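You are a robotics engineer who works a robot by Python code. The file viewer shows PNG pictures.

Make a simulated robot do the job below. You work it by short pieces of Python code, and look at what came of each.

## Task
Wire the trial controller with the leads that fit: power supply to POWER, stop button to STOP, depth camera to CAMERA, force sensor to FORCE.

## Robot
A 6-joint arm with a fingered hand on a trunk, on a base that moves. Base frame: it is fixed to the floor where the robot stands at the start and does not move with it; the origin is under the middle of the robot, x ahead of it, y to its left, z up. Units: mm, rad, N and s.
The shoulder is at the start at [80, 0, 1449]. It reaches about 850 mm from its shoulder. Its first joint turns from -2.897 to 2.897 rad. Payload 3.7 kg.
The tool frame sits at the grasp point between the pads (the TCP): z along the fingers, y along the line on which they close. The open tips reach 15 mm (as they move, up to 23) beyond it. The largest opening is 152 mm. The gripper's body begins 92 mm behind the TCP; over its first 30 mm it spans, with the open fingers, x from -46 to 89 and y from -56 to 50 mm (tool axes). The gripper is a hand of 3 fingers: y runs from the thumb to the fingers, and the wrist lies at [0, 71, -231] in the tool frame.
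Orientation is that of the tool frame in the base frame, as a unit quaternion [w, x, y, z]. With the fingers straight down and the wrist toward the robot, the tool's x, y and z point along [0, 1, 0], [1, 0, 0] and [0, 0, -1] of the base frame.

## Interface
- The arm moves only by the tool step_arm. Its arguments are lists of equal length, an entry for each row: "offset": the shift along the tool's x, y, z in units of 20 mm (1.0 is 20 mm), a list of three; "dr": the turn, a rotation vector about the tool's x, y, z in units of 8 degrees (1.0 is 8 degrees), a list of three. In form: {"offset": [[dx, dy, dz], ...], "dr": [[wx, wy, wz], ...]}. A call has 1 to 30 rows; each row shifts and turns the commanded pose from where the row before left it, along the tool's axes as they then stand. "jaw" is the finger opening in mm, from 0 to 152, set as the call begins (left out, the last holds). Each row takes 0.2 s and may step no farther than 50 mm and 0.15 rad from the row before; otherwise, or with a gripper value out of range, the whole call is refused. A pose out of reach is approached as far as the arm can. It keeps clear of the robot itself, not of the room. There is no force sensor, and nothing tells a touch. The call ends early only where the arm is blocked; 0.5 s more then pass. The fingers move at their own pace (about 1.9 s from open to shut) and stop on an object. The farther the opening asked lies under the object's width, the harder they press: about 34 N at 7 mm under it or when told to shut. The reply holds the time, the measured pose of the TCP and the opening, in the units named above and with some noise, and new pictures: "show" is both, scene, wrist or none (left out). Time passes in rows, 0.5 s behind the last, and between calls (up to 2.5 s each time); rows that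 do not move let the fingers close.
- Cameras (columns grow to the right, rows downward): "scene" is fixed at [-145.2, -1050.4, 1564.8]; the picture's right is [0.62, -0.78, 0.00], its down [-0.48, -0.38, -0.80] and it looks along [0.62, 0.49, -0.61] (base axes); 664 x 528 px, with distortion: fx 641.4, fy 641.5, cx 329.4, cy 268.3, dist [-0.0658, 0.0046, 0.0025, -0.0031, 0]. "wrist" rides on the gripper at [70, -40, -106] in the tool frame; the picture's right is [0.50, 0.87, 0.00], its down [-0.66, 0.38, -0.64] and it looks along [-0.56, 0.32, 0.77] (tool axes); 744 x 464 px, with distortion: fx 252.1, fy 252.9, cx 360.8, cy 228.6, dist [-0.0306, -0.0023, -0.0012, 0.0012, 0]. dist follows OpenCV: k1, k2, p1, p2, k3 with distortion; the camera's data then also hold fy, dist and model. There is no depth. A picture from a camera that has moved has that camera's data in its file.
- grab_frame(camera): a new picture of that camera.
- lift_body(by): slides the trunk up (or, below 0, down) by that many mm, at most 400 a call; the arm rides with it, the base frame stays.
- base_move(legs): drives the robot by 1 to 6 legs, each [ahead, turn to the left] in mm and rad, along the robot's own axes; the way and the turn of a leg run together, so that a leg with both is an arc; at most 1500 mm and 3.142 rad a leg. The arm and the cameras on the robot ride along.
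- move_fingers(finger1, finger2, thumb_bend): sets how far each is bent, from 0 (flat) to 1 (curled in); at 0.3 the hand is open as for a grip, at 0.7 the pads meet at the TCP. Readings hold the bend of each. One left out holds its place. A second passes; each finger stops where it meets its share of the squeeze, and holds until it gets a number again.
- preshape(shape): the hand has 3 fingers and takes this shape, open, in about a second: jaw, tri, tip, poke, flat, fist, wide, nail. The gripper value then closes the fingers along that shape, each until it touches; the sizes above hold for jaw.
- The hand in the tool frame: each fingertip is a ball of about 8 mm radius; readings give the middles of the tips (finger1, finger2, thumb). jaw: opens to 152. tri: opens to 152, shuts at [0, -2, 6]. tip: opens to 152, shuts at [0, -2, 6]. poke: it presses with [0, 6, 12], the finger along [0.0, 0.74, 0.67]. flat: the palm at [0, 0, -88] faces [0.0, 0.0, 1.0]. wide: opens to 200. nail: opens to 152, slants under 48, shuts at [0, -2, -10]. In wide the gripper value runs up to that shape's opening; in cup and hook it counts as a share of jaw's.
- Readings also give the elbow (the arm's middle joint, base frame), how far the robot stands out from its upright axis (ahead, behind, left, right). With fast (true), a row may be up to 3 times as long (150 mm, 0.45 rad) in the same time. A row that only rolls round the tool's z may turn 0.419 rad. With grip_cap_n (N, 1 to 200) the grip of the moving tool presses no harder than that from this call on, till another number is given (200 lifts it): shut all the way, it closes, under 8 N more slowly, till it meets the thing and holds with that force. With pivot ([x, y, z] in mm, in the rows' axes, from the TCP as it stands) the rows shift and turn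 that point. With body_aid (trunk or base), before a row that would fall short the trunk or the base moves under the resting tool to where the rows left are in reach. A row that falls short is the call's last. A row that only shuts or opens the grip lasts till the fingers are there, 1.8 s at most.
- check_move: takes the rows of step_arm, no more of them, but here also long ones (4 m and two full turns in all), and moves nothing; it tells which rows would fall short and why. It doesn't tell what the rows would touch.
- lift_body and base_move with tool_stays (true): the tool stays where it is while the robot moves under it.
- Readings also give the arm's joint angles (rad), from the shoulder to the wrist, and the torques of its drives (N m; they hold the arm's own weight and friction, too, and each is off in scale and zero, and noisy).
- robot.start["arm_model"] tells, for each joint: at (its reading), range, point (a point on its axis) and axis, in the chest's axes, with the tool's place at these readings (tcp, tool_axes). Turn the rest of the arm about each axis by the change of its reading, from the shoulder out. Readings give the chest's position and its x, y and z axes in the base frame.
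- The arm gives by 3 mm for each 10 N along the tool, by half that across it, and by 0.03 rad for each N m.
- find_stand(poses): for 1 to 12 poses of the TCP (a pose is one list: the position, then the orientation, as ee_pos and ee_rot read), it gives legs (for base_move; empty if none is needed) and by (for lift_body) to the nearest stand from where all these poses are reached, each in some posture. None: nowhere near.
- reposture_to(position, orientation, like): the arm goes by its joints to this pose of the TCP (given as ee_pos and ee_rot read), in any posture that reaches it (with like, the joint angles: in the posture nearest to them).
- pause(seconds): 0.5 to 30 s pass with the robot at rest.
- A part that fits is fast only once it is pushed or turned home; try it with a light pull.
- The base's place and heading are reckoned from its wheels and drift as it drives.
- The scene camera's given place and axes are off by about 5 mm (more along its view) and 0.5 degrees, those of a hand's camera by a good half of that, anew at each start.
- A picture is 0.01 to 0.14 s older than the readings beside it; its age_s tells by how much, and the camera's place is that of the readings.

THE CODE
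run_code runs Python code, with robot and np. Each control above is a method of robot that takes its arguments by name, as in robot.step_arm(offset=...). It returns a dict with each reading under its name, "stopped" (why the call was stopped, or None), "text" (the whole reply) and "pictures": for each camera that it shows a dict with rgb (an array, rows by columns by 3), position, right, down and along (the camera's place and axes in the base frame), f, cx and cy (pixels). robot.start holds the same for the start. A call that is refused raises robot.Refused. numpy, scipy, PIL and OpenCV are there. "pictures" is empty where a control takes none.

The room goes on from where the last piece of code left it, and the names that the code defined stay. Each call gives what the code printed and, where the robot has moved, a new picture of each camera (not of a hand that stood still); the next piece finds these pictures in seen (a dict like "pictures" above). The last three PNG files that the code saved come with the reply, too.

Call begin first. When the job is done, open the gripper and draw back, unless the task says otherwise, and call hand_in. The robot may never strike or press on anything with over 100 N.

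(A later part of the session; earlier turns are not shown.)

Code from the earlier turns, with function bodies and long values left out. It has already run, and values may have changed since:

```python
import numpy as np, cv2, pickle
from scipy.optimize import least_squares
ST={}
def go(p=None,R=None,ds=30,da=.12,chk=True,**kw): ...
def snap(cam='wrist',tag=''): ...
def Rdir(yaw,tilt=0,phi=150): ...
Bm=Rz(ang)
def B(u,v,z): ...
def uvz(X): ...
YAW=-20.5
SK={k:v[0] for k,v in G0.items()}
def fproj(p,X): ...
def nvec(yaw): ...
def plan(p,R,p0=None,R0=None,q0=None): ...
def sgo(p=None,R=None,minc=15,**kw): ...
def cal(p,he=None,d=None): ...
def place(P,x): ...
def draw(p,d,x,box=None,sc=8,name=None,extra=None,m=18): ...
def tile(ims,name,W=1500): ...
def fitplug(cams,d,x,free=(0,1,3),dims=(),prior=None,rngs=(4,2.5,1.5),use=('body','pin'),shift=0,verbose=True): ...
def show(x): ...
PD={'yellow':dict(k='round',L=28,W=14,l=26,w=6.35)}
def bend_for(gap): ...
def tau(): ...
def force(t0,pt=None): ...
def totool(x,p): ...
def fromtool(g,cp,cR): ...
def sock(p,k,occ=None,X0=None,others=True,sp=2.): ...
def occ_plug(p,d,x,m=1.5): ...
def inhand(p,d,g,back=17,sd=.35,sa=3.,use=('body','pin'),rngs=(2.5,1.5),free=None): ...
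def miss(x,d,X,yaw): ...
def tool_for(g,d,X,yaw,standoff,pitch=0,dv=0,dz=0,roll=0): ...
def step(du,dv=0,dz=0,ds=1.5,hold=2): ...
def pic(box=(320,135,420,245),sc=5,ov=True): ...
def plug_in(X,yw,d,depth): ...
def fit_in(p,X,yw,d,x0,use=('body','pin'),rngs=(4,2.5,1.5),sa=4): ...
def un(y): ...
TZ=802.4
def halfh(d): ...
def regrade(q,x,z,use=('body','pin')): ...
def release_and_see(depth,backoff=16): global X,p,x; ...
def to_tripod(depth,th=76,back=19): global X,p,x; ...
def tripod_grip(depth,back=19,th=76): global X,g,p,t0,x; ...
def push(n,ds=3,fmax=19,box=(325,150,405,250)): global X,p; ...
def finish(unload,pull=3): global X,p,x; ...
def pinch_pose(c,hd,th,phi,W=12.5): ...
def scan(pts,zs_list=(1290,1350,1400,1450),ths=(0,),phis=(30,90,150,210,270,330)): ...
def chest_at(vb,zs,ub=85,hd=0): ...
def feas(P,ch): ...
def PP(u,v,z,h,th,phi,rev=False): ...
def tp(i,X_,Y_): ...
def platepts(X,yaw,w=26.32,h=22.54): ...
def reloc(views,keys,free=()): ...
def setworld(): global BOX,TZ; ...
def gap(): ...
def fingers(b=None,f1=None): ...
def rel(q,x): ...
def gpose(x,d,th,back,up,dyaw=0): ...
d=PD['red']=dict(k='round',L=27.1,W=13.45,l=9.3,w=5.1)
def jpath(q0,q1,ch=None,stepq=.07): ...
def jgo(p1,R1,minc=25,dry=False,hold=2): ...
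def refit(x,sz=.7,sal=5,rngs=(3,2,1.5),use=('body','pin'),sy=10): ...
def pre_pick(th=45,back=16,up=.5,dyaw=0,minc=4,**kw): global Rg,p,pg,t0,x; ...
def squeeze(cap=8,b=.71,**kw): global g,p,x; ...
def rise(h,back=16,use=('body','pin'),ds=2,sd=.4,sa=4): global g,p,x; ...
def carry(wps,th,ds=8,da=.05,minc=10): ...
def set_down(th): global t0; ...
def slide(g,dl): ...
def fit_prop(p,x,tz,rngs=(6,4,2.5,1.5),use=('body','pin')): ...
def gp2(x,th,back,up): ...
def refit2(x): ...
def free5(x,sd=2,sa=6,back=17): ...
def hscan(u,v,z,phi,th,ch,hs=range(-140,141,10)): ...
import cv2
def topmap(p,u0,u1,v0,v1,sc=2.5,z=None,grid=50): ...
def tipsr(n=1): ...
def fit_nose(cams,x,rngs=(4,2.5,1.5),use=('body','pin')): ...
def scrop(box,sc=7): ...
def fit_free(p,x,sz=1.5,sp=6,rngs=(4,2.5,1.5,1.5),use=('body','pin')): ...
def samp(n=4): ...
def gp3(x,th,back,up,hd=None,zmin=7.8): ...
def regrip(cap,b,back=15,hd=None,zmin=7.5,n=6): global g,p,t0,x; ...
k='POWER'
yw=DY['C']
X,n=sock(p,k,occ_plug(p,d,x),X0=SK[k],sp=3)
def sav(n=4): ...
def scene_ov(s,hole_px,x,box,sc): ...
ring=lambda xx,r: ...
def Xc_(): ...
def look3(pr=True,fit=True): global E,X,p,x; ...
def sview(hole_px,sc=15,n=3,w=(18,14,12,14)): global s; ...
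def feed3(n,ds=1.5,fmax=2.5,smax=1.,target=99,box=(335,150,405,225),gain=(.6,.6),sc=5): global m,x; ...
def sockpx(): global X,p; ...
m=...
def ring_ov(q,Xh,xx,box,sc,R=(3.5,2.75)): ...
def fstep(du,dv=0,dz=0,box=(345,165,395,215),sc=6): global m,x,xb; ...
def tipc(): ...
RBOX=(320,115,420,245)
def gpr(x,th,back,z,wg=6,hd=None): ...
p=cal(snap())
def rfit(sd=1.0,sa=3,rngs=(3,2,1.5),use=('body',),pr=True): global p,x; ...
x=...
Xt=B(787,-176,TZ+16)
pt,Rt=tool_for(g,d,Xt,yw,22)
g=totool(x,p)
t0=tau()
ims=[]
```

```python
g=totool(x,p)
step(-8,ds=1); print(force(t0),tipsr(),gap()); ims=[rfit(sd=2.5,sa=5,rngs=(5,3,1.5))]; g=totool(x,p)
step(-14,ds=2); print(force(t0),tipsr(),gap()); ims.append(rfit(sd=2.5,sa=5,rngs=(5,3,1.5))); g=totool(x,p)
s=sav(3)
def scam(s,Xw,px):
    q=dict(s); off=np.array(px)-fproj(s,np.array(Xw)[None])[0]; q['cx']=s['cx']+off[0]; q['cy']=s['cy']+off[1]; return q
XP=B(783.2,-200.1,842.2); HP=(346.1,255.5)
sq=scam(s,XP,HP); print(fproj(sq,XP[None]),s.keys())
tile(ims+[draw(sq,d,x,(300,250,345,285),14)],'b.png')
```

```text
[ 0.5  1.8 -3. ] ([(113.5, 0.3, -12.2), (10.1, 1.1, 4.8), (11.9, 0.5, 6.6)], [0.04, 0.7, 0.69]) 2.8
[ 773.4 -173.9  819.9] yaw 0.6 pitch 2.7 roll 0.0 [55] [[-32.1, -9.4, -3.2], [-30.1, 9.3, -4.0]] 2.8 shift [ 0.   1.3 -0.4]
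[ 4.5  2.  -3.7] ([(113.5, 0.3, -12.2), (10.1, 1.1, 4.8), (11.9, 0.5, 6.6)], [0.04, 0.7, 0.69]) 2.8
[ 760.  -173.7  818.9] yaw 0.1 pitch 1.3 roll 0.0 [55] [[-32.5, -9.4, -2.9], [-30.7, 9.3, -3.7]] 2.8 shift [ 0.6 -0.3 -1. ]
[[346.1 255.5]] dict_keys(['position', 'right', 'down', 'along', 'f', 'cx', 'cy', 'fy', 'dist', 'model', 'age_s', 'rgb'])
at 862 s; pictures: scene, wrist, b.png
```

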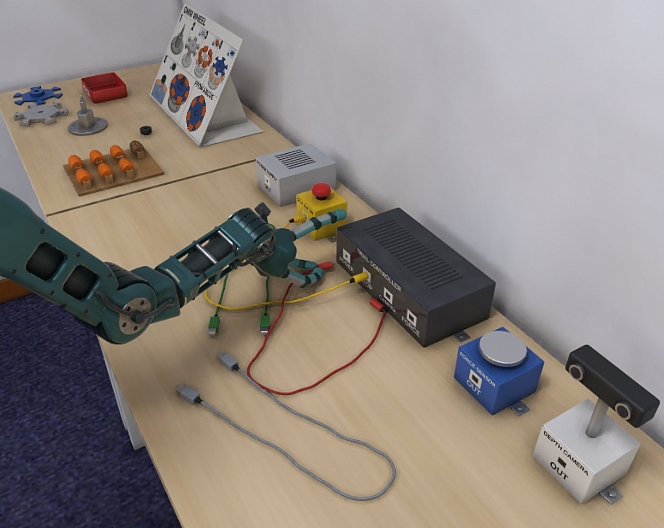

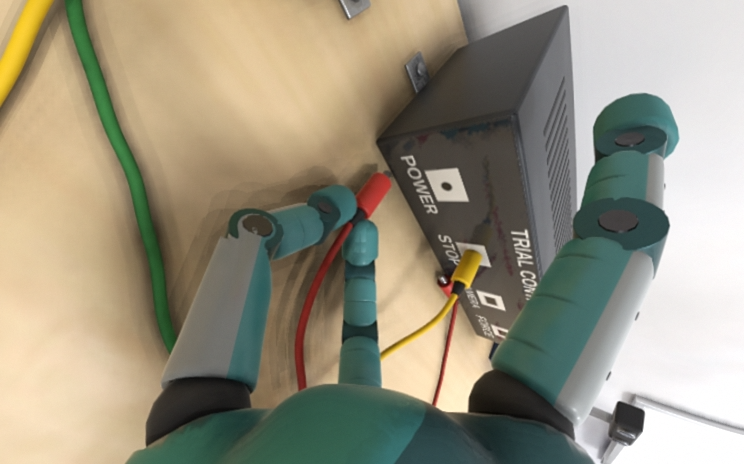

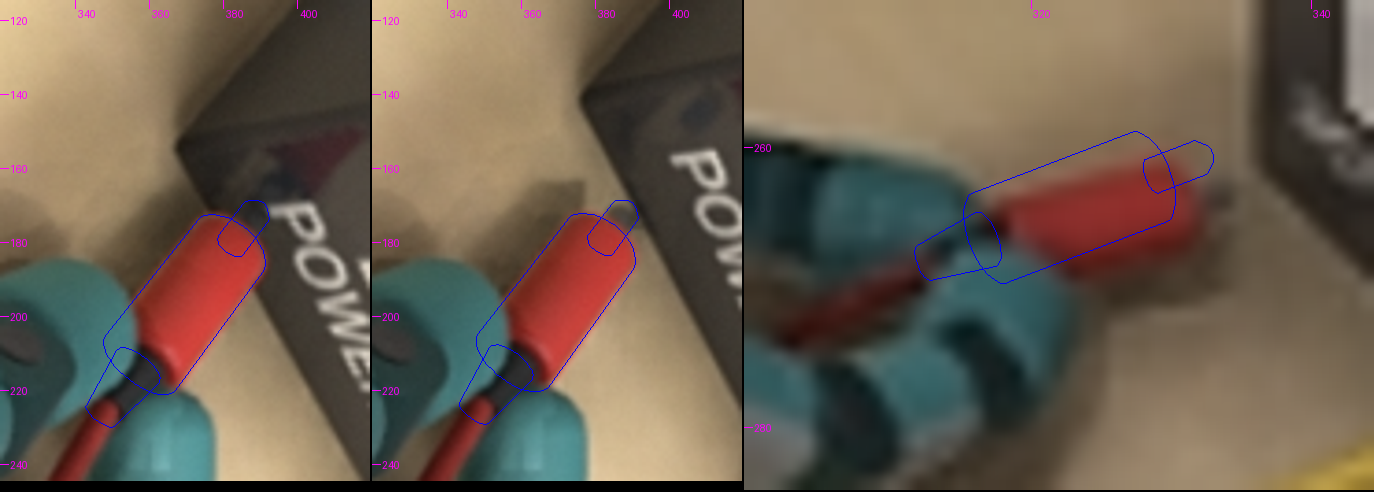

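```python
from scipy.ndimage import gaussian_filter, binary_dilation
def los_pose(x,cpos,d1,d2):
    A=place(np.array([[0,0,0.],[-d['L'],0,0]]),x); v=A-cpos; v/=np.linalg.norm(v,axis=1)[:,None]; A=A+v*np.array([[d1],[d2]])
    a=A[0]-A[1]; y=x.copy(); y[:3]=A[0]; y[3]=np.arctan2(a[1],a[0]); y[4]=np.arcsin(a[2]/np.linalg.norm(a)); return y
def body_pts(d):
    if d['k']=='round':
        a=np.linspace(0,2*np.pi,24); return np.r_[np.c_[0*a,np.cos(a),np.sin(a)]*d['W']/2,np.c_[0*a,np.cos(a),np.sin(a)]*d['W']/2+[-d['L'],0,0]]
    return np.array([[i*-d['L'],j*d['W']/2,k_*d['H']/2] for i in(0,1) for j in(-1,1) for k_ in(-1,1)])
def sil(q,x,box,ss=8):
    uv=(fproj(q,place(body_pts(d),x))-np.array(box[:2])+.5)*ss-.5; h=cv2.convexHull(uv.astype(np.float32))[:,0]
    M=np.zeros(((box[3]-box[1])*ss,(box[2]-box[0])*ss),np.uint8); cv2.fillConvexPoly(M,np.round(h*16).astype(np.int32),255,cv2.LINE_AA,4)
    return cv2.resize(M.astype(np.float32)/255,None,fx=1/ss,fy=1/ss,interpolation=cv2.INTER_AREA)
x=los_pose(x,p['position'],3.5,2.5); print(show(x)); g=totool(x,p)
pt,Rt=tool_for(g,d,XP,yw,14); print(plan(pt,Rt))
sgo(pt,Rt,ds=4,da=.03,minc=3,hold=2); t0=tau()
p=cal(snap()); x=fromtool(g,p['cp'],p['cR']); X,n=sock(p,k,occ_plug(p,d,x),X0=X,sp=3); print(uvz(X),n)
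x,E=inhand(p,d,g,back=35,sd=.4,sa=1,use=('body',),rngs=(2.5,1.5)); print(show(x),rel(p,x),miss(x,d,Xc_(),yw).round(1))
s=sav(4); sq=scam(s,Xc_(),HP); box=(312,243,356,277)
rg=s['rgb'].astype(float); rd=(rg[...,0]-rg[...,1])/(rg.sum(2)/3+25)
q2=dict(sq); q2['rgb']=np.repeat(np.clip(rd*200+50,0,255).astype(np.uint8)[...,None],3,2)
tile([pic((335,130,425,235),5),draw(sq,d,x,box,15),draw(q2,d,x,box,15)],'b.png',1200)
```

```text
[ 762.1 -175.4  816.5] yaw -0.6 pitch 0.2 roll 0.0
(np.float64(0.9248933797129908), np.float64(17.9748766538778), array([-0.353,  0.387,  0.   ,  1.329,  0.438, -1.082,  1.045]))
[ 784.7 -200.6  841.8] [[23, 19, 23, 19], [23, 12, 16, 19]]
[ 759.9 -199.7  843.4] yaw -1.5 pitch 1.6 roll 0.0 [[-34.4, -8.1, -1.4], [-32.9, 10.6, -2.2]] [-13.1  -1.4  -0.3]
at 864 s; pictures: scene, wrist, b.png
```

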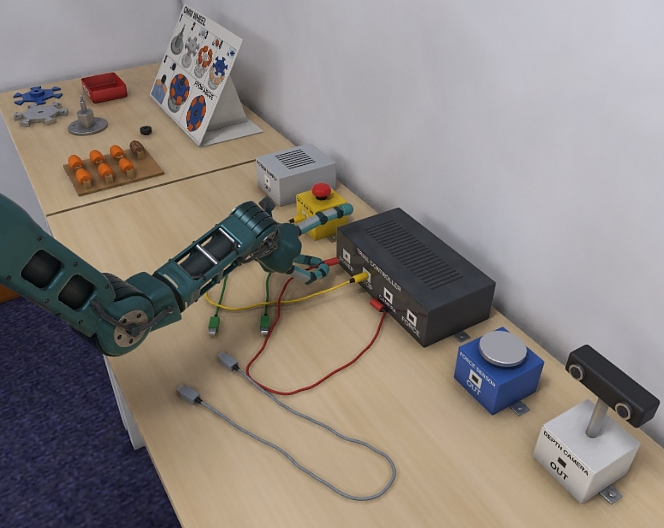

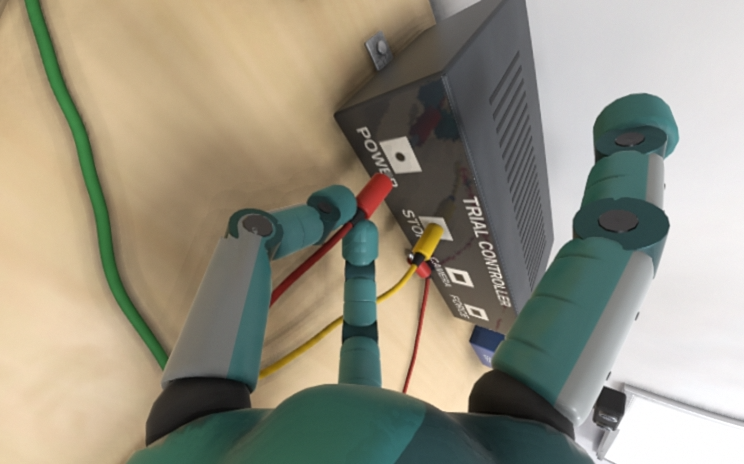

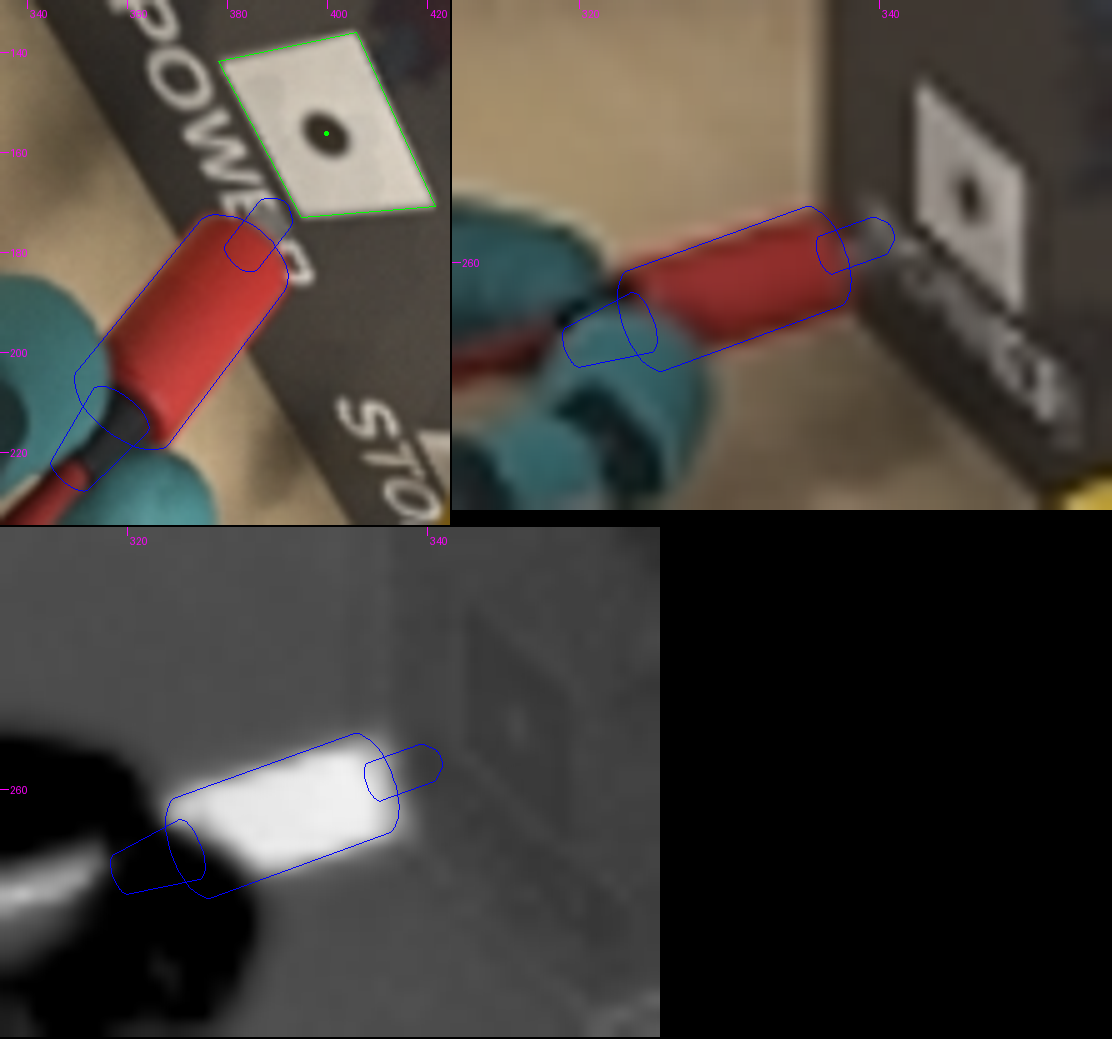

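```python
def feat_red(rg): return (rg[...,0]-rg[...,1])/(rg.sum(2)/3+25)
def scene_fit(x,sq,feat=feat_red,pr=True,s2=6.):
    uv=fproj(sq,place(body_pts(d),x)); box=(int(uv[:,0].min())-5,int(uv[:,1].min())-5,int(uv[:,0].max())+6,int(uv[:,1].max())+6)
    rg=sq['rgb'][box[1]:box[3],box[0]:box[2]].astype(float); f=feat(rg)
    teal=(rg[...,1]-rg[...,0])/(rg.sum(2)/3+25)>.06; dark=rg.sum(2)<95
    S0=sil(sq,x,box); ok=~binary_dilation(teal,iterations=2)&binary_dilation(S0>.5,iterations=3)
    def res(a):
        S=gaussian_filter(sil(sq,los_pose(x,p['position'],a[0],a[1]),box),abs(a[4]))
        return np.r_[((a[3]+(a[2]-a[3])*S)-f)[ok]/.08,(a[1]-a[0])/s2]
    r=least_squares(lambda a:res(a-10),np.array([0,0,np.median(f[ok&(S0>.99)]),np.median(f[ok&(S0<.01)]),.8])+10,diff_step=np.array([.03,.03,1e-4,1e-4,1e-3]),loss='soft_l1')
    a=r.x-10; y=los_pose(x,p['position'],a[0],a[1])
    if pr: print('scene fit',a.round(2),'rms %.2f'%np.sqrt(np.mean(r.fun**2)),ok.sum(),'miss',miss(y,d,Xc_(),yw).round(2),'yaw %.1f pitch %.1f'%(np.degrees(y[3]-yw),np.degrees(y[4])))
    return y,a
y,a_=scene_fit(x,sq); print(rel(p,y))
# check of the method on the seated yellow plug
d_=d; d=PD['yellow']; xy=np.r_[Xc_()+SK['STOP']-SK['POWER'],yw,0,0]
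yy,a2=scene_fit(xy,sq,feat=lambda rg:((rg[...,0]+rg[...,1])/2-rg[...,2])/(rg.sum(2)/3+25)); d=d_
tile([draw(sq,d,y,box,15),draw(q2,d,y,box,15)],'b.png')
```

```text
scene fit [ 0.51 -0.32  0.9   0.11  0.77] rms 0.79 175 miss [-12.84  -1.77  -0.87] yaw -1.1 pitch 0.4
[[-34.5, -8.4, -1.8], [-33.3, 10.4, -2.5]]
scene fit [0.31 1.37 0.99 0.07 1.75] rms 1.35 255 miss [ 29.05 -69.29   0.47] yaw 1.7 pitch 1.2
at 864 s; pictures: b.png
```

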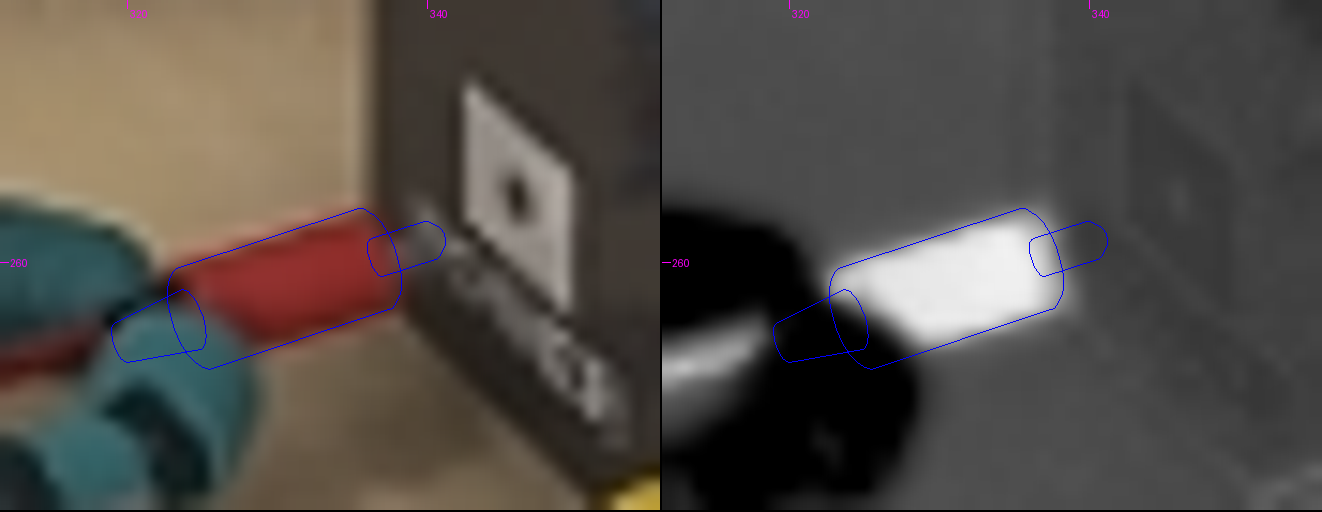

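```python
g=totool(y,p); FB=(350,135,420,215)
def look4(scene=True,feat=feat_red,upd_g=False,sa=1.5,sd=.5):
    global p,x,X,m,s,sq,g
    p=cal(snap()); xg=fromtool(g,p['cp'],p['cR']); X,n=sock(p,k,occ_plug(p,d,xg,3),X0=X,sp=3)
    x,E=inhand(p,d,g,back=BACK,sd=sd,sa=sa,use=('body',),rngs=(3,2,1.5)); F=force(t0); sl=(x[:3]-xg[:3])@Bm
    print('wrist',miss(x,d,Xc_(),yw).round(2),'shift',sl.round(1),'F',F,'gap',gap(),'sock',uvz(X))
    if scene:
        s=sav(2); sq=scam(s,Xc_(),HP); x,_=scene_fit(x,sq,feat)
    m=miss(x,d,Xc_(),yw)
    if upd_g: g=totool(x,p)
    return F
BACK=34
m=miss(y,d,Xc_(),yw)
step(-m[0]-6.5,-m[1],-m[2],ds=2); look4(); ims=[pic(FB,5,False)]
step(-m[0]-2,-.7*m[1],-.7*m[2],ds=1.5); look4(); ims+=[pic(FB,5,False),pic(FB,5),draw(sq,d,x,(322,243,356,271),13)]
tile(ims,'b.png')
```

```text
wrist [-6.6  -0.01  1.82] shift [-0.   0.1  0.3] F [ 1.6 -0.2 -0.9] gap 2.8 sock [ 784.7 -200.5  840.3]
scene fit [-0.13 -0.79  0.92  0.09  0.96] rms 0.72 173 miss [-6.68 -0.06  1.74] yaw -1.7 pitch -0.3
wrist [-2.17  0.59 -0.47] shift [0.  0.2 0.3] F [ 1.6  0.1 -1.3] gap 2.8 sock [ 784.9 -200.9  841.3]
scene fit [-0.84 -0.78  0.93  0.08  1.02] rms 0.67 175 miss [-2.66  0.97  0.08] yaw -0.8 pitch 0.6
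at 868 s; pictures: scene, wrist, b.png
```

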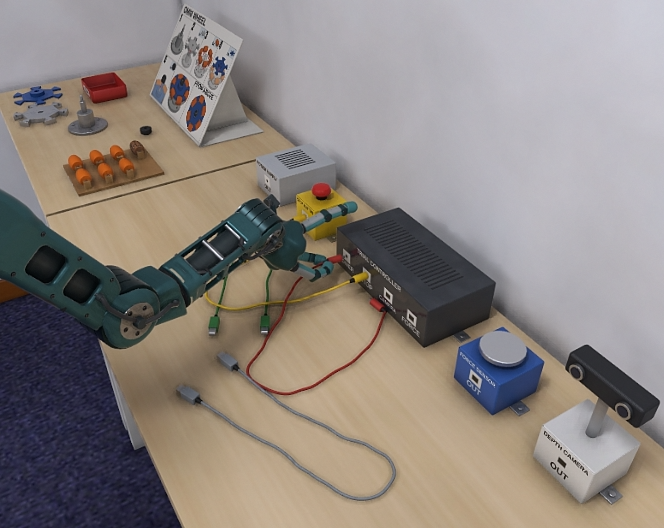

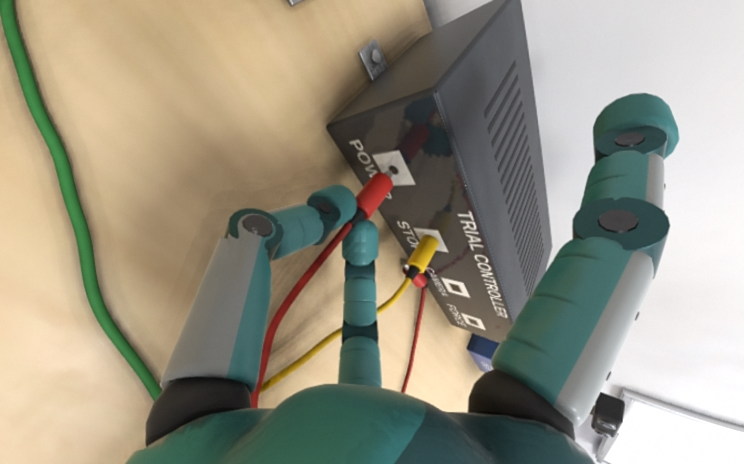

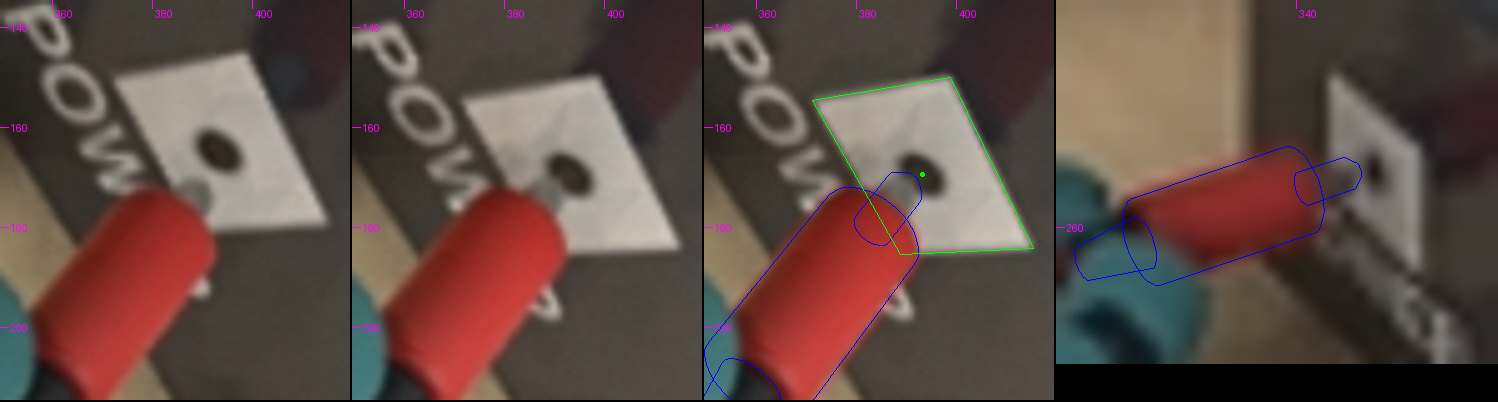

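```python
ims=[]
step(1.5,-.6,0); F=look4(); ims.append(pic(FB,5,False)); t0=tau()
for i in range(3):
    step(1.3,-.6*m[1] if m[0]<.3 else 0,-.6*m[2] if m[0]<.3 else 0); F=look4(); ims.append(pic(FB,5,False))
    if F[0]<-2.2: break
tile(ims+[draw(sq,d,x,(322,243,356,271),13)],'b.png')
```

```text
wrist [-0.17 -0.28 -0.59] shift [-0.   0.3  0.3] F [ 2.7  0.7 -2.4] gap 2.8 sock [ 784.4 -200.5  841.4]
scene fit [-0.88 -0.72  0.93  0.08  1.  ] rms 0.65 175 miss [-0.7   0.14  0.02] yaw -0.6 pitch 0.8
wrist [ 1.19 -0.09 -0.19] shift [-0.   0.1  0.6] F [-0.8 -0.3  0.6] gap 2.8 sock [ 784.3 -201.1  841.4]
scene fit [-1.01 -0.79  0.93  0.08  0.99] rms 0.63 176 miss [0.6  0.4  0.51] yaw -0.9 pitch 1.3
wrist [ 1.91 -0.16 -0.2 ] shift [-0.1 -0.1  1. ] F [-2.3 -0.   0.8] gap 2.8 sock [ 784.8 -201.3  841.8]
scene fit [-1.1  -0.77  0.92  0.08  1.02] rms 0.73 176 miss [1.26 0.39 0.59] yaw -1.1 pitch 2.1
at 870 s; pictures: scene, wrist, b.png
```

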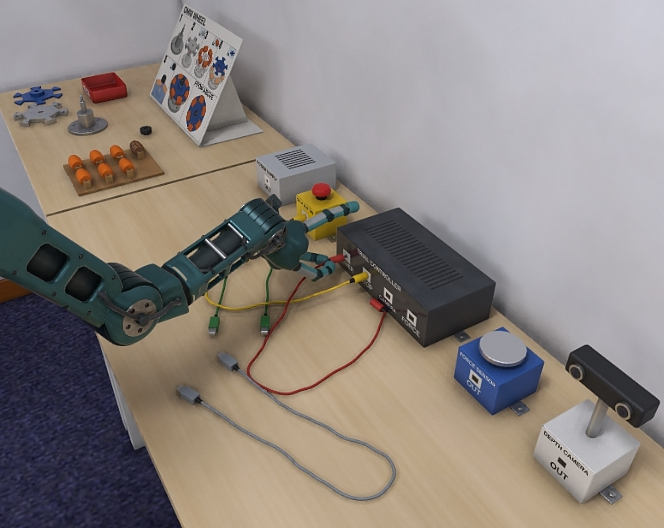

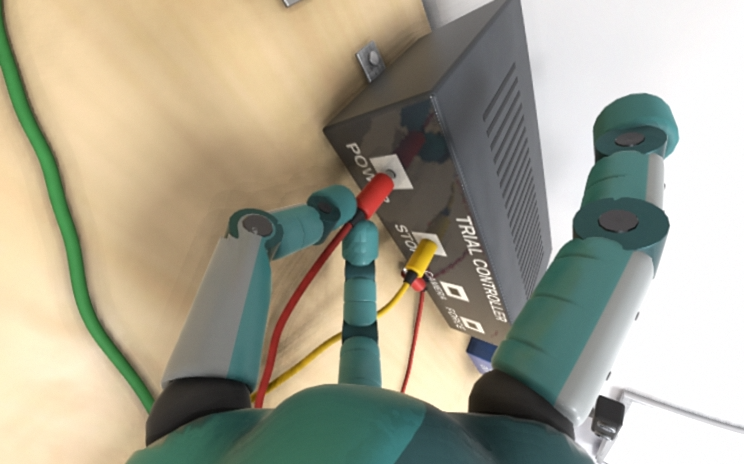

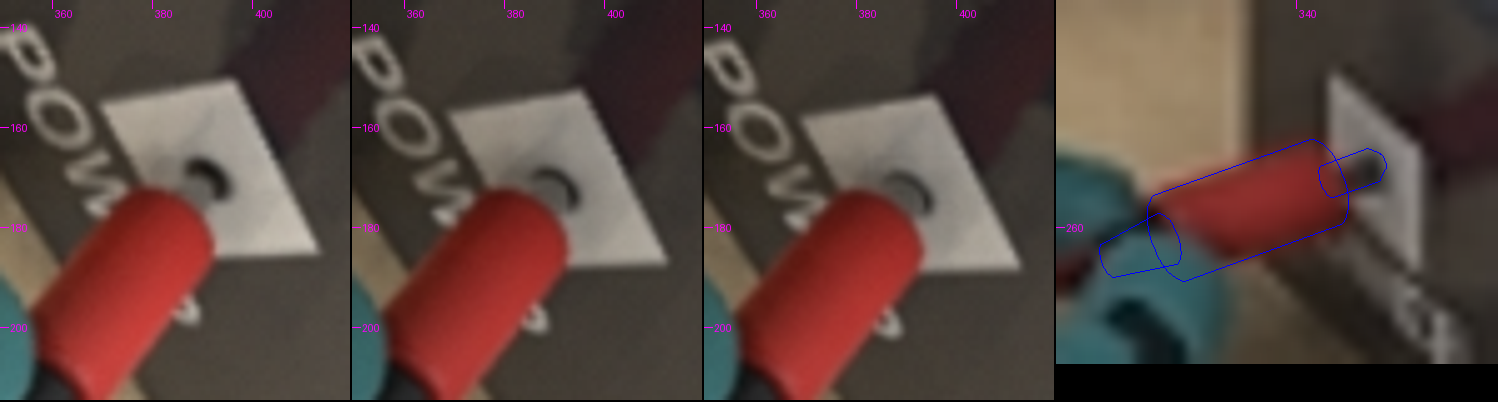

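```python
g=totool(x,p); ims=[]; Fp=F[0]
for i in range(7):
    step(1.7,0,.7 if i<4 else .3,ds=1); F=look4(upd_g=True,sa=3,sd=1); ims.append(pic(FB,5,False)); print(rel(p,x))
    if F[0]<-15 or gap()<.3 or m[0]>8.5: break
tile(ims+[draw(sq,d,x,(322,243,356,271),11)],'b.png')
```

```text
wrist [1.89 0.57 0.83] shift [-0.4  0.1  0. ] F [-2.8  0.2  0. ] gap 2.8 sock [ 785.5 -201.4  842.3]
scene fit [0.3  0.11 0.92 0.08 0.96] rms 0.68 174 miss [2.07 0.4  0.59] yaw -1.2 pitch 1.8
[[-33.7, -8.8, -2.5], [-32.5, 10.0, -3.3]]
wrist [2.2  0.84 1.21] shift [-0.5  0.2 -0.4] F [-4.  -0.2  0.5] gap 2.8 sock [ 786.5 -201.6  841.9]
scene fit [0.78 0.38 0.94 0.09 0.95] rms 0.74 168 miss [2.65 0.42 0.61] yaw -1.2 pitch 0.6
[[-33.6, -8.7, -2.3], [-32.4, 10.1, -3.1]]
wrist [3.3  0.71 0.98] shift [-0.4  0.6 -0.3] F [-6.7 -0.2  1.3] gap 2.8 sock [ 787.2 -201.2  841.8]
scene fit [0.39 0.16 0.97 0.07 1.02] rms 0.71 165 miss [3.53 0.5  0.67] yaw -0.5 pitch -0.4
[[-33.5, -8.6, -2.3], [-32.0, 10.2, -3.1]]
wrist [3.74 0.68 0.94] shift [-0.4 -0.4  0.2] F [-6.6 -0.   0.6] gap 2.8 sock [ 788.3 -202.   842.4]
scene fit [ 0.41 -0.13  0.96  0.07  1.04] rms 0.75 167 miss [3.98 0.41 0.54] yaw -1.8 pitch -1.0
[[-33.2, -8.7, -2.6], [-32.1, 10.1, -3.3]]
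wrist [4.62 0.28 0.39] shift [-0.3 -0.   0.3] F [-9.5  0.5  0.7] gap 2.8 sock [ 789.  -202.   843.2]
scene fit [-0.1   0.17  0.97  0.08  0.98] rms 0.78 174 miss [4.56 0.37 0.52] yaw -1.8 pitch -0.3
[[-32.8, -8.7, -2.5], [-31.8, 10.1, -3.3]]
wrist [4.61 0.65 0.9 ] shift [-0.5 -0.  -0.4] F [-11.2   0.8  -0. ] gap 2.8 sock [ 790.2 -202.4  842.6]
scene fit [ 0.41 -0.02  0.95  0.08  0.95] rms 0.74 164 miss [4.85 0.39 0.53] yaw -2.2 pitch -1.6
[[-32.5, -8.7, -2.6], [-31.6, 10.1, -3.3]]
wrist [4.97 0.36 0.43] shift [-0.3 -0.1  0.2] F [-11.7   0.5  -0. ] gap 2.8 sock [ 791.5 -202.5  843.2]
scene fit [-0.03 -0.12  0.96  0.08  0.96] rms 0.74 167 miss [4.95 0.35 0.42] yaw -2.6 pitch -1.7
[[-32.2, -8.9, -2.8], [-31.4, 10.0, -3.5]]
at 877 s; pictures: scene, wrist, b.png
```

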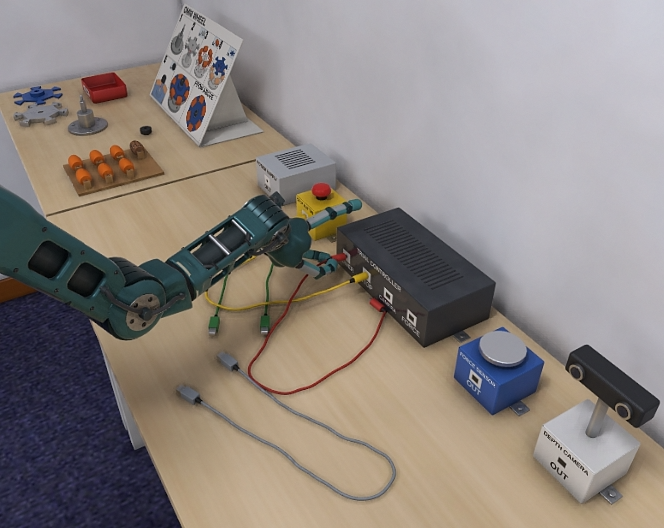

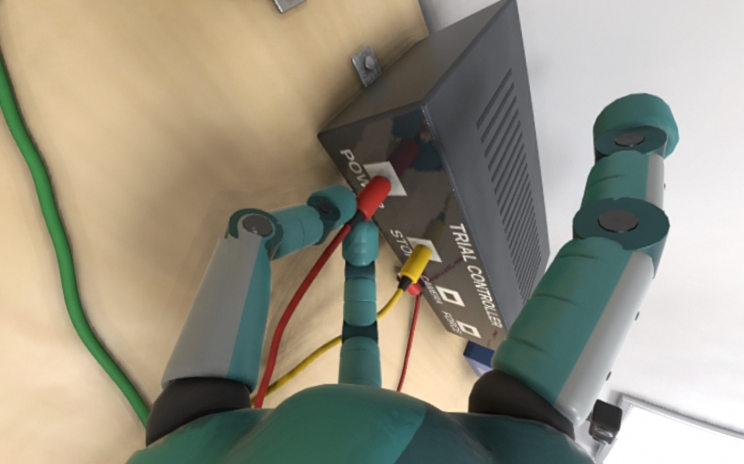

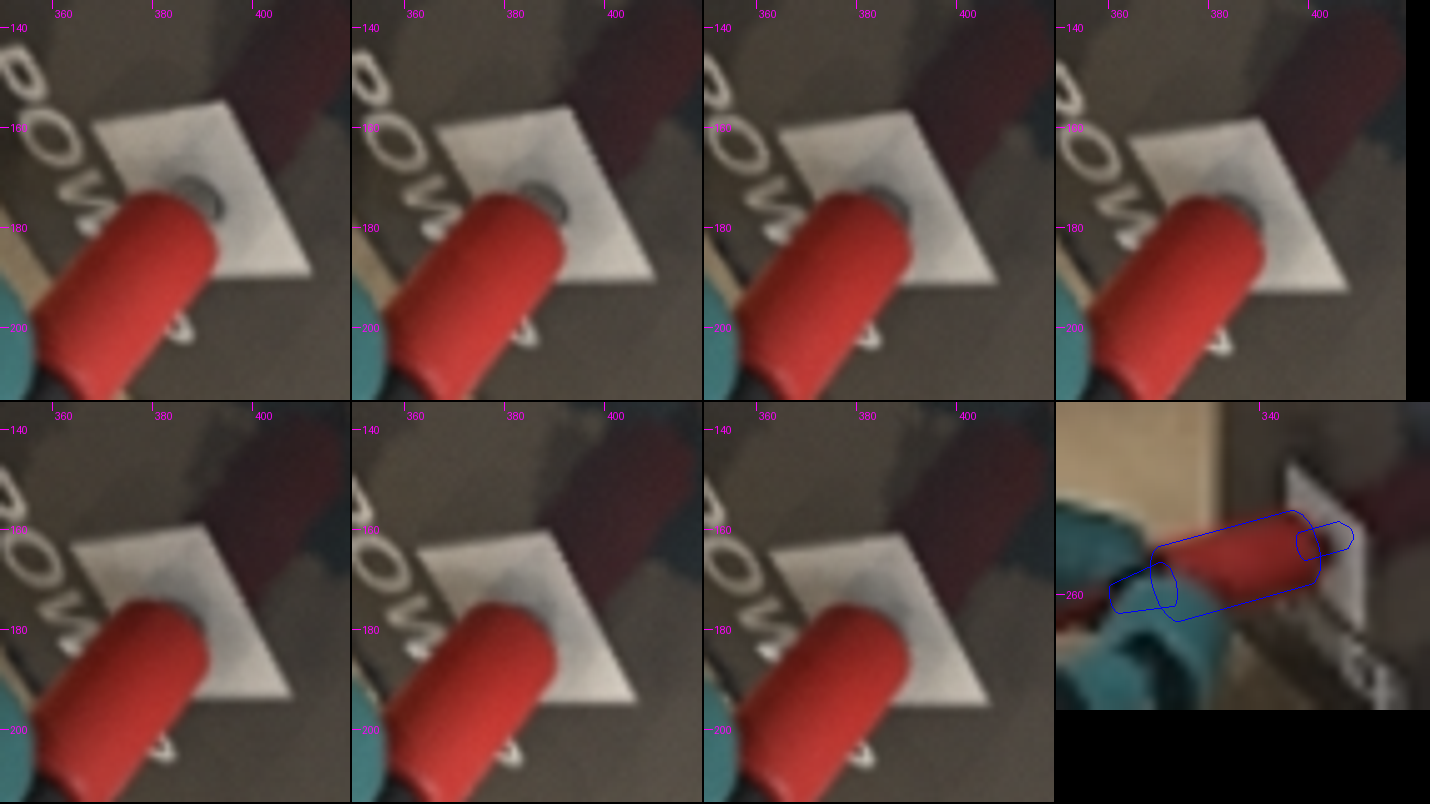

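```python
ims=[]
for i in range(6):
    step(1.7,np.clip(np.degrees(x[3]-yw)*.25,-.6,.6),np.clip(.3+np.degrees(x[4])*.2,-.6,.8),ds=1); F=look4(upd_g=True,sa=3,sd=1); ims.append(pic(FB,5,False)); print(rel(p,x))
    if F[0]<-18 or gap()<.3 or m[0]>8.5: break
tile(ims+[draw(sq,d,x,(322,243,356,271),11)],'b.png')
```

```text
wrist [5.41 0.06 0.12] shift [-0.3 -0.6  0.4] F [-15.4  -0.2   1.4] gap 2.8 sock [ 792.5 -203.6  843.9]
scene fit [-0.38 -0.14  0.96  0.08  0.99] rms 0.78 167 miss [5.19 0.28 0.43] yaw -3.4 pitch -0.9
[[-31.6, -8.9, -3.0], [-31.1, 9.9, -3.7]]
wrist [5.67 0.2  0.43] shift [-0.1  0.7  0.1] F [-17.    0.1   0.8] gap 2.8 sock [ 793.6 -203.3  844.1]
scene fit [0.03 0.2  0.94 0.08 0.93] rms 0.75 161 miss [5.69 0.22 0.46] yaw -2.6 pitch -0.7
[[-31.6, -9.1, -2.9], [-30.9, 9.7, -3.7]]
wrist [8.84 0.39 0.66] shift [ 0.   0.9 -0.1] F [-15.   -0.3   1.9] gap 2.8 sock [ 792.1 -202.9  843.8]
scene fit [-0.04  0.47  0.95  0.08  0.92] rms 1.02 161 miss [8.81 0.49 0.82] yaw -0.6 pitch -0.3
[[-31.9, -9.0, -2.6], [-30.5, 9.8, -3.4]]
at 879 s; pictures: scene, wrist, b.png
```

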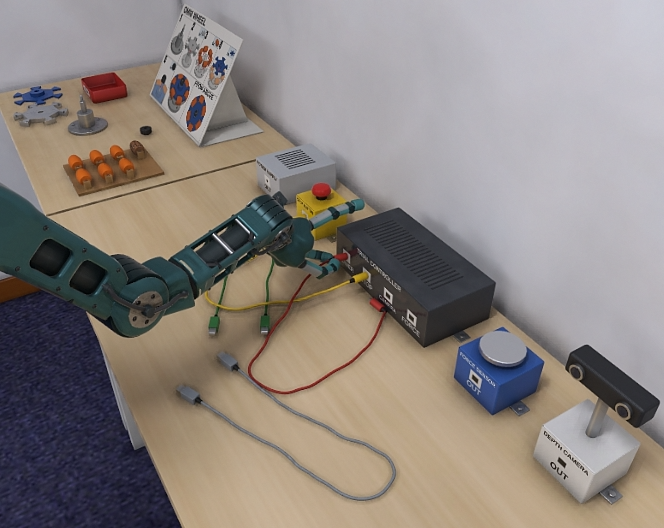

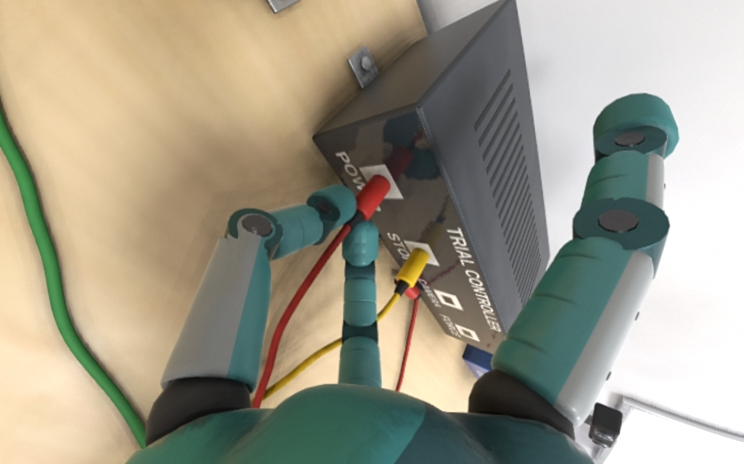

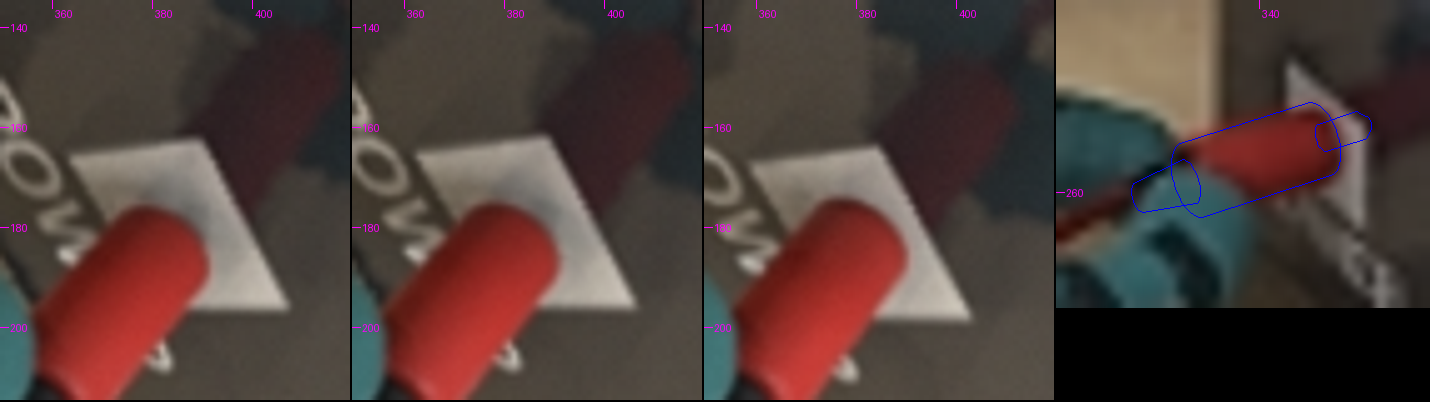

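```python
ims=[]
step(1.5,0,.3,ds=1); F=look4(upd_g=True,sa=3,sd=1); ims.append(pic(FB,5,False))
# unload: bring the commanded pose back by the arm's give
give=(X-B(784.6,-200.8,841.3))@Bm; print('give',give.round(1))
step(-give[0]-1,-give[1],-give[2],ds=1); F=look4(upd_g=True,sa=3,sd=1); ims.append(pic(FB,5,False))
step(-2,0,-.5,ds=1); F=look4(upd_g=True,sa=3,sd=1); ims.append(pic(FB,5,False)); print(rel(p,x))
tile(ims,'b.png')
```

```text
wrist [8.92 0.48 0.78] shift [-0.   0.1  0.4] F [-13.6   1.2  -0.8] gap 2.8 sock [ 793.5 -202.9  844.6]
scene fit [0.21 0.48 0.95 0.09 0.89] rms 0.96 159 miss [9.04 0.43 0.72] yaw -0.4 pitch 0.5
give [ 8.9 -2.1  3.3]
wrist [ 9.46 -0.04 -9.25] shift [0.6 0.4 0.9] F [-2.4 -1.1  1. ] gap 2.8 sock [ 784.  -199.6  852.4]
scene fit [ -3.95 -44.94   0.97   0.09   0.91] rms 2.02 130 miss [  5.09  -1.57 -11.6 ] yaw -24.9 pitch -30.8
wrist [  5.76  -3.38 -15.17] shift [ 1.3 -3.2 -3.6] F [-0.9 -2.9  3. ] gap 3.3 sock [ 783.2 -200.6  852.7]
scene fit [-10.36   6.56   0.95   0.15   1.11] rms 3.49 166 miss [ 1.24  4.   -4.4 ] yaw -3.1 pitch -1.2
[[-24.2, -14.4, -10.1], [-24.2, 4.9, -10.9]]
at 885 s; pictures: scene, wrist, b.png
```

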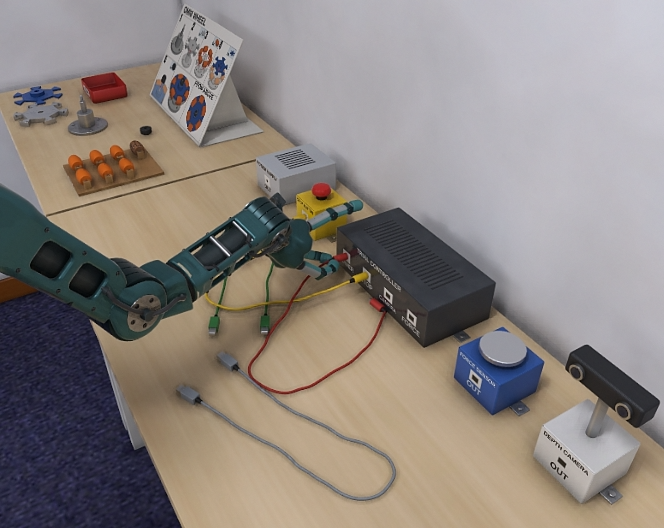

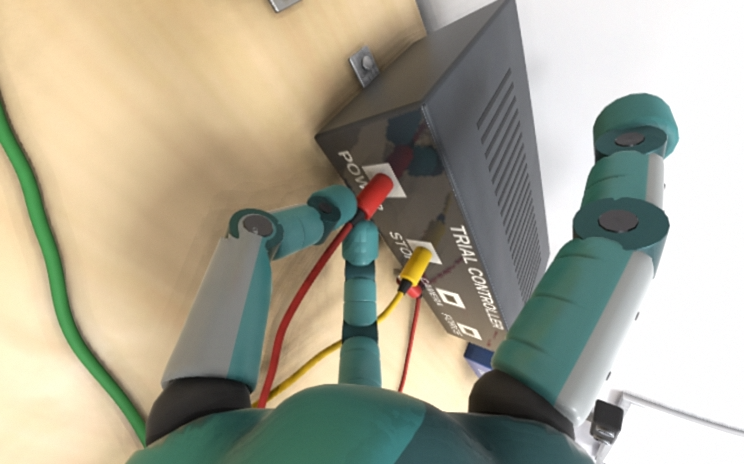

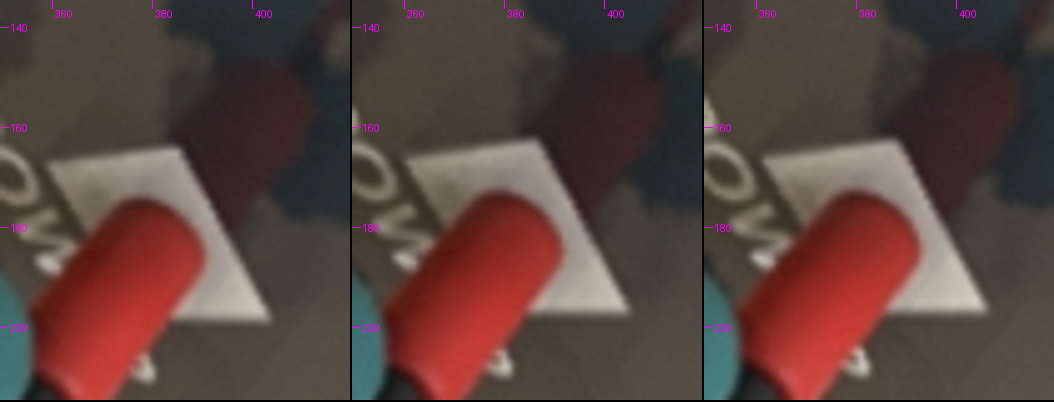

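```python
X=B(784.6,-200.8,841.3); p=cal(snap()); x=plug_in(Xc_(),yw,d,9.1); X,n=sock(p,k,occ_plug(p,d,x,4),X0=X,sp=2); print(uvz(X),n)
x=plug_in(Xc_(),yw,d,9.1); g=totool(x,p); F=look4(upd_g=True,sa=2,sd=1); ims=[pic(FB,5,False)]
step(-2.5,0,-.5,ds=1); F=look4(upd_g=True,sa=2,sd=1); ims.append(pic(FB,5,False)); print(rel(p,x))
step(2,0,1,ds=1); fingers(bend_for(22)); step(-12,0,10,ds=3)
X=B(784.6,-200.8,841.3); p=cal(snap()); x=plug_in(X,yw,d,9.3); X,n=sock(p,k,occ_plug(p,d,x,4),X0=X,sp=2); x=fit_in(p,X,yw,d,plug_in(X,yw,d,9.3),use=('body',)); ims.append(pic((340,130,420,225),4.5))
ims.append(scrop((325,240,375,290),8))
tile(ims,'b.png')
```

```text
[ 783.6 -201.1  841.3] [[9, 9, 6, 18], [23, 12, 18, 19]]
wrist [8.94 0.59 0.82] shift [-0.1  0.7  0.7] F [-0.9 -2.9  3. ] gap 3.3 sock [ 783.6 -201.1  841.3]
scene fit [0.18 0.58 0.92 0.09 0.88] rms 0.96 170 miss [9.05 0.58 0.8 ] yaw -0.1 pitch 1.7
wrist [9.16 0.38 0.67] shift [1.6 0.5 1.5] F [ 2.9 -1.1  1.1] gap 1.8 sock [ 782.6 -200.3  842.5]
scene fit [-0.25 -0.39  0.92  0.08  0.88] rms 0.99 182 miss [9.01 0.47 0.79] yaw -0.4 pitch 1.7
[[-34.9, -9.5, -3.8], [-33.6, 8.2, -4.5]]
depth 9.2 of 9.3 yaw -1.4 pitch 0.5 roll 0.0 [62]
at 891 s; pictures: scene, wrist, b.png
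```

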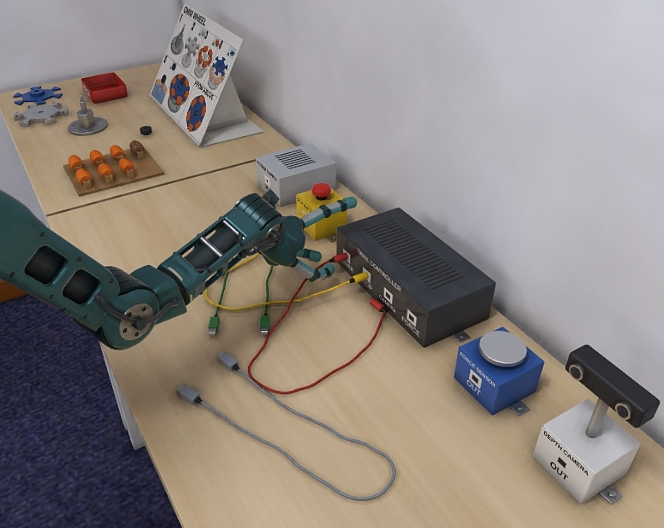

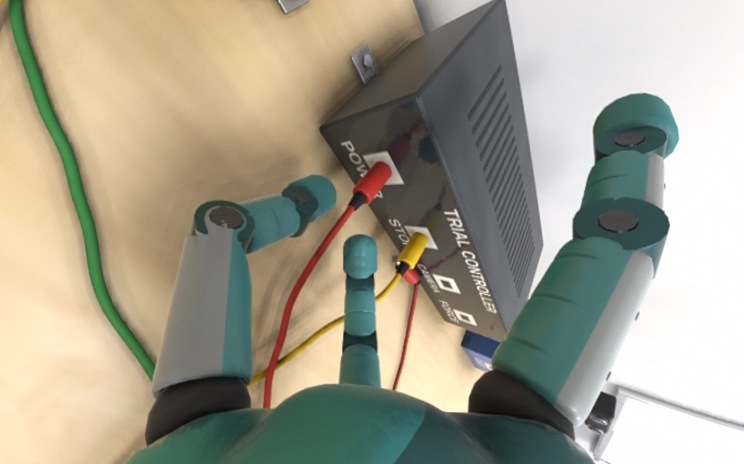

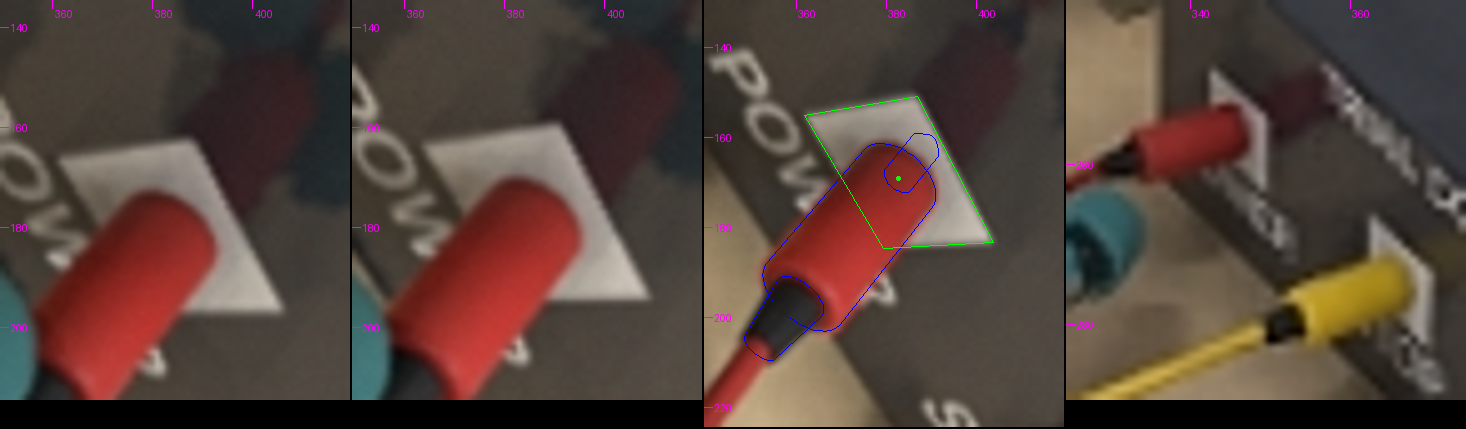

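```python
go(ST['cp']+[0,0,60]-nvec(yw)*25,ds=8); fingers(.45,0.)
for cand in [(640,-400,930,-10,30),(640,-400,930,-20,35),(620,-400,940,-20,40)]:
    r=plan(B(*cand[:3]),Rdir(YAW+cand[3],cand[4],30)); print(cand,r)
    if r: break
sgo(B(*cand[:3]),Rdir(YAW+cand[3],cand[4],30),hold=3); fingers(0.,0.)
p=cal(snap()); topmap(p,400,820,-660,-140,2.4).save('a.png')
```

```text
(640, -400, 930, -10, 30) (np.float64(0.028473025179464262), np.float64(81.69769445196214), array([ 0.109,  0.383,  0.   ,  1.847,  0.642, -1.979,  1.283]))
at 899 s; pictures: scene, wrist, a.png
```

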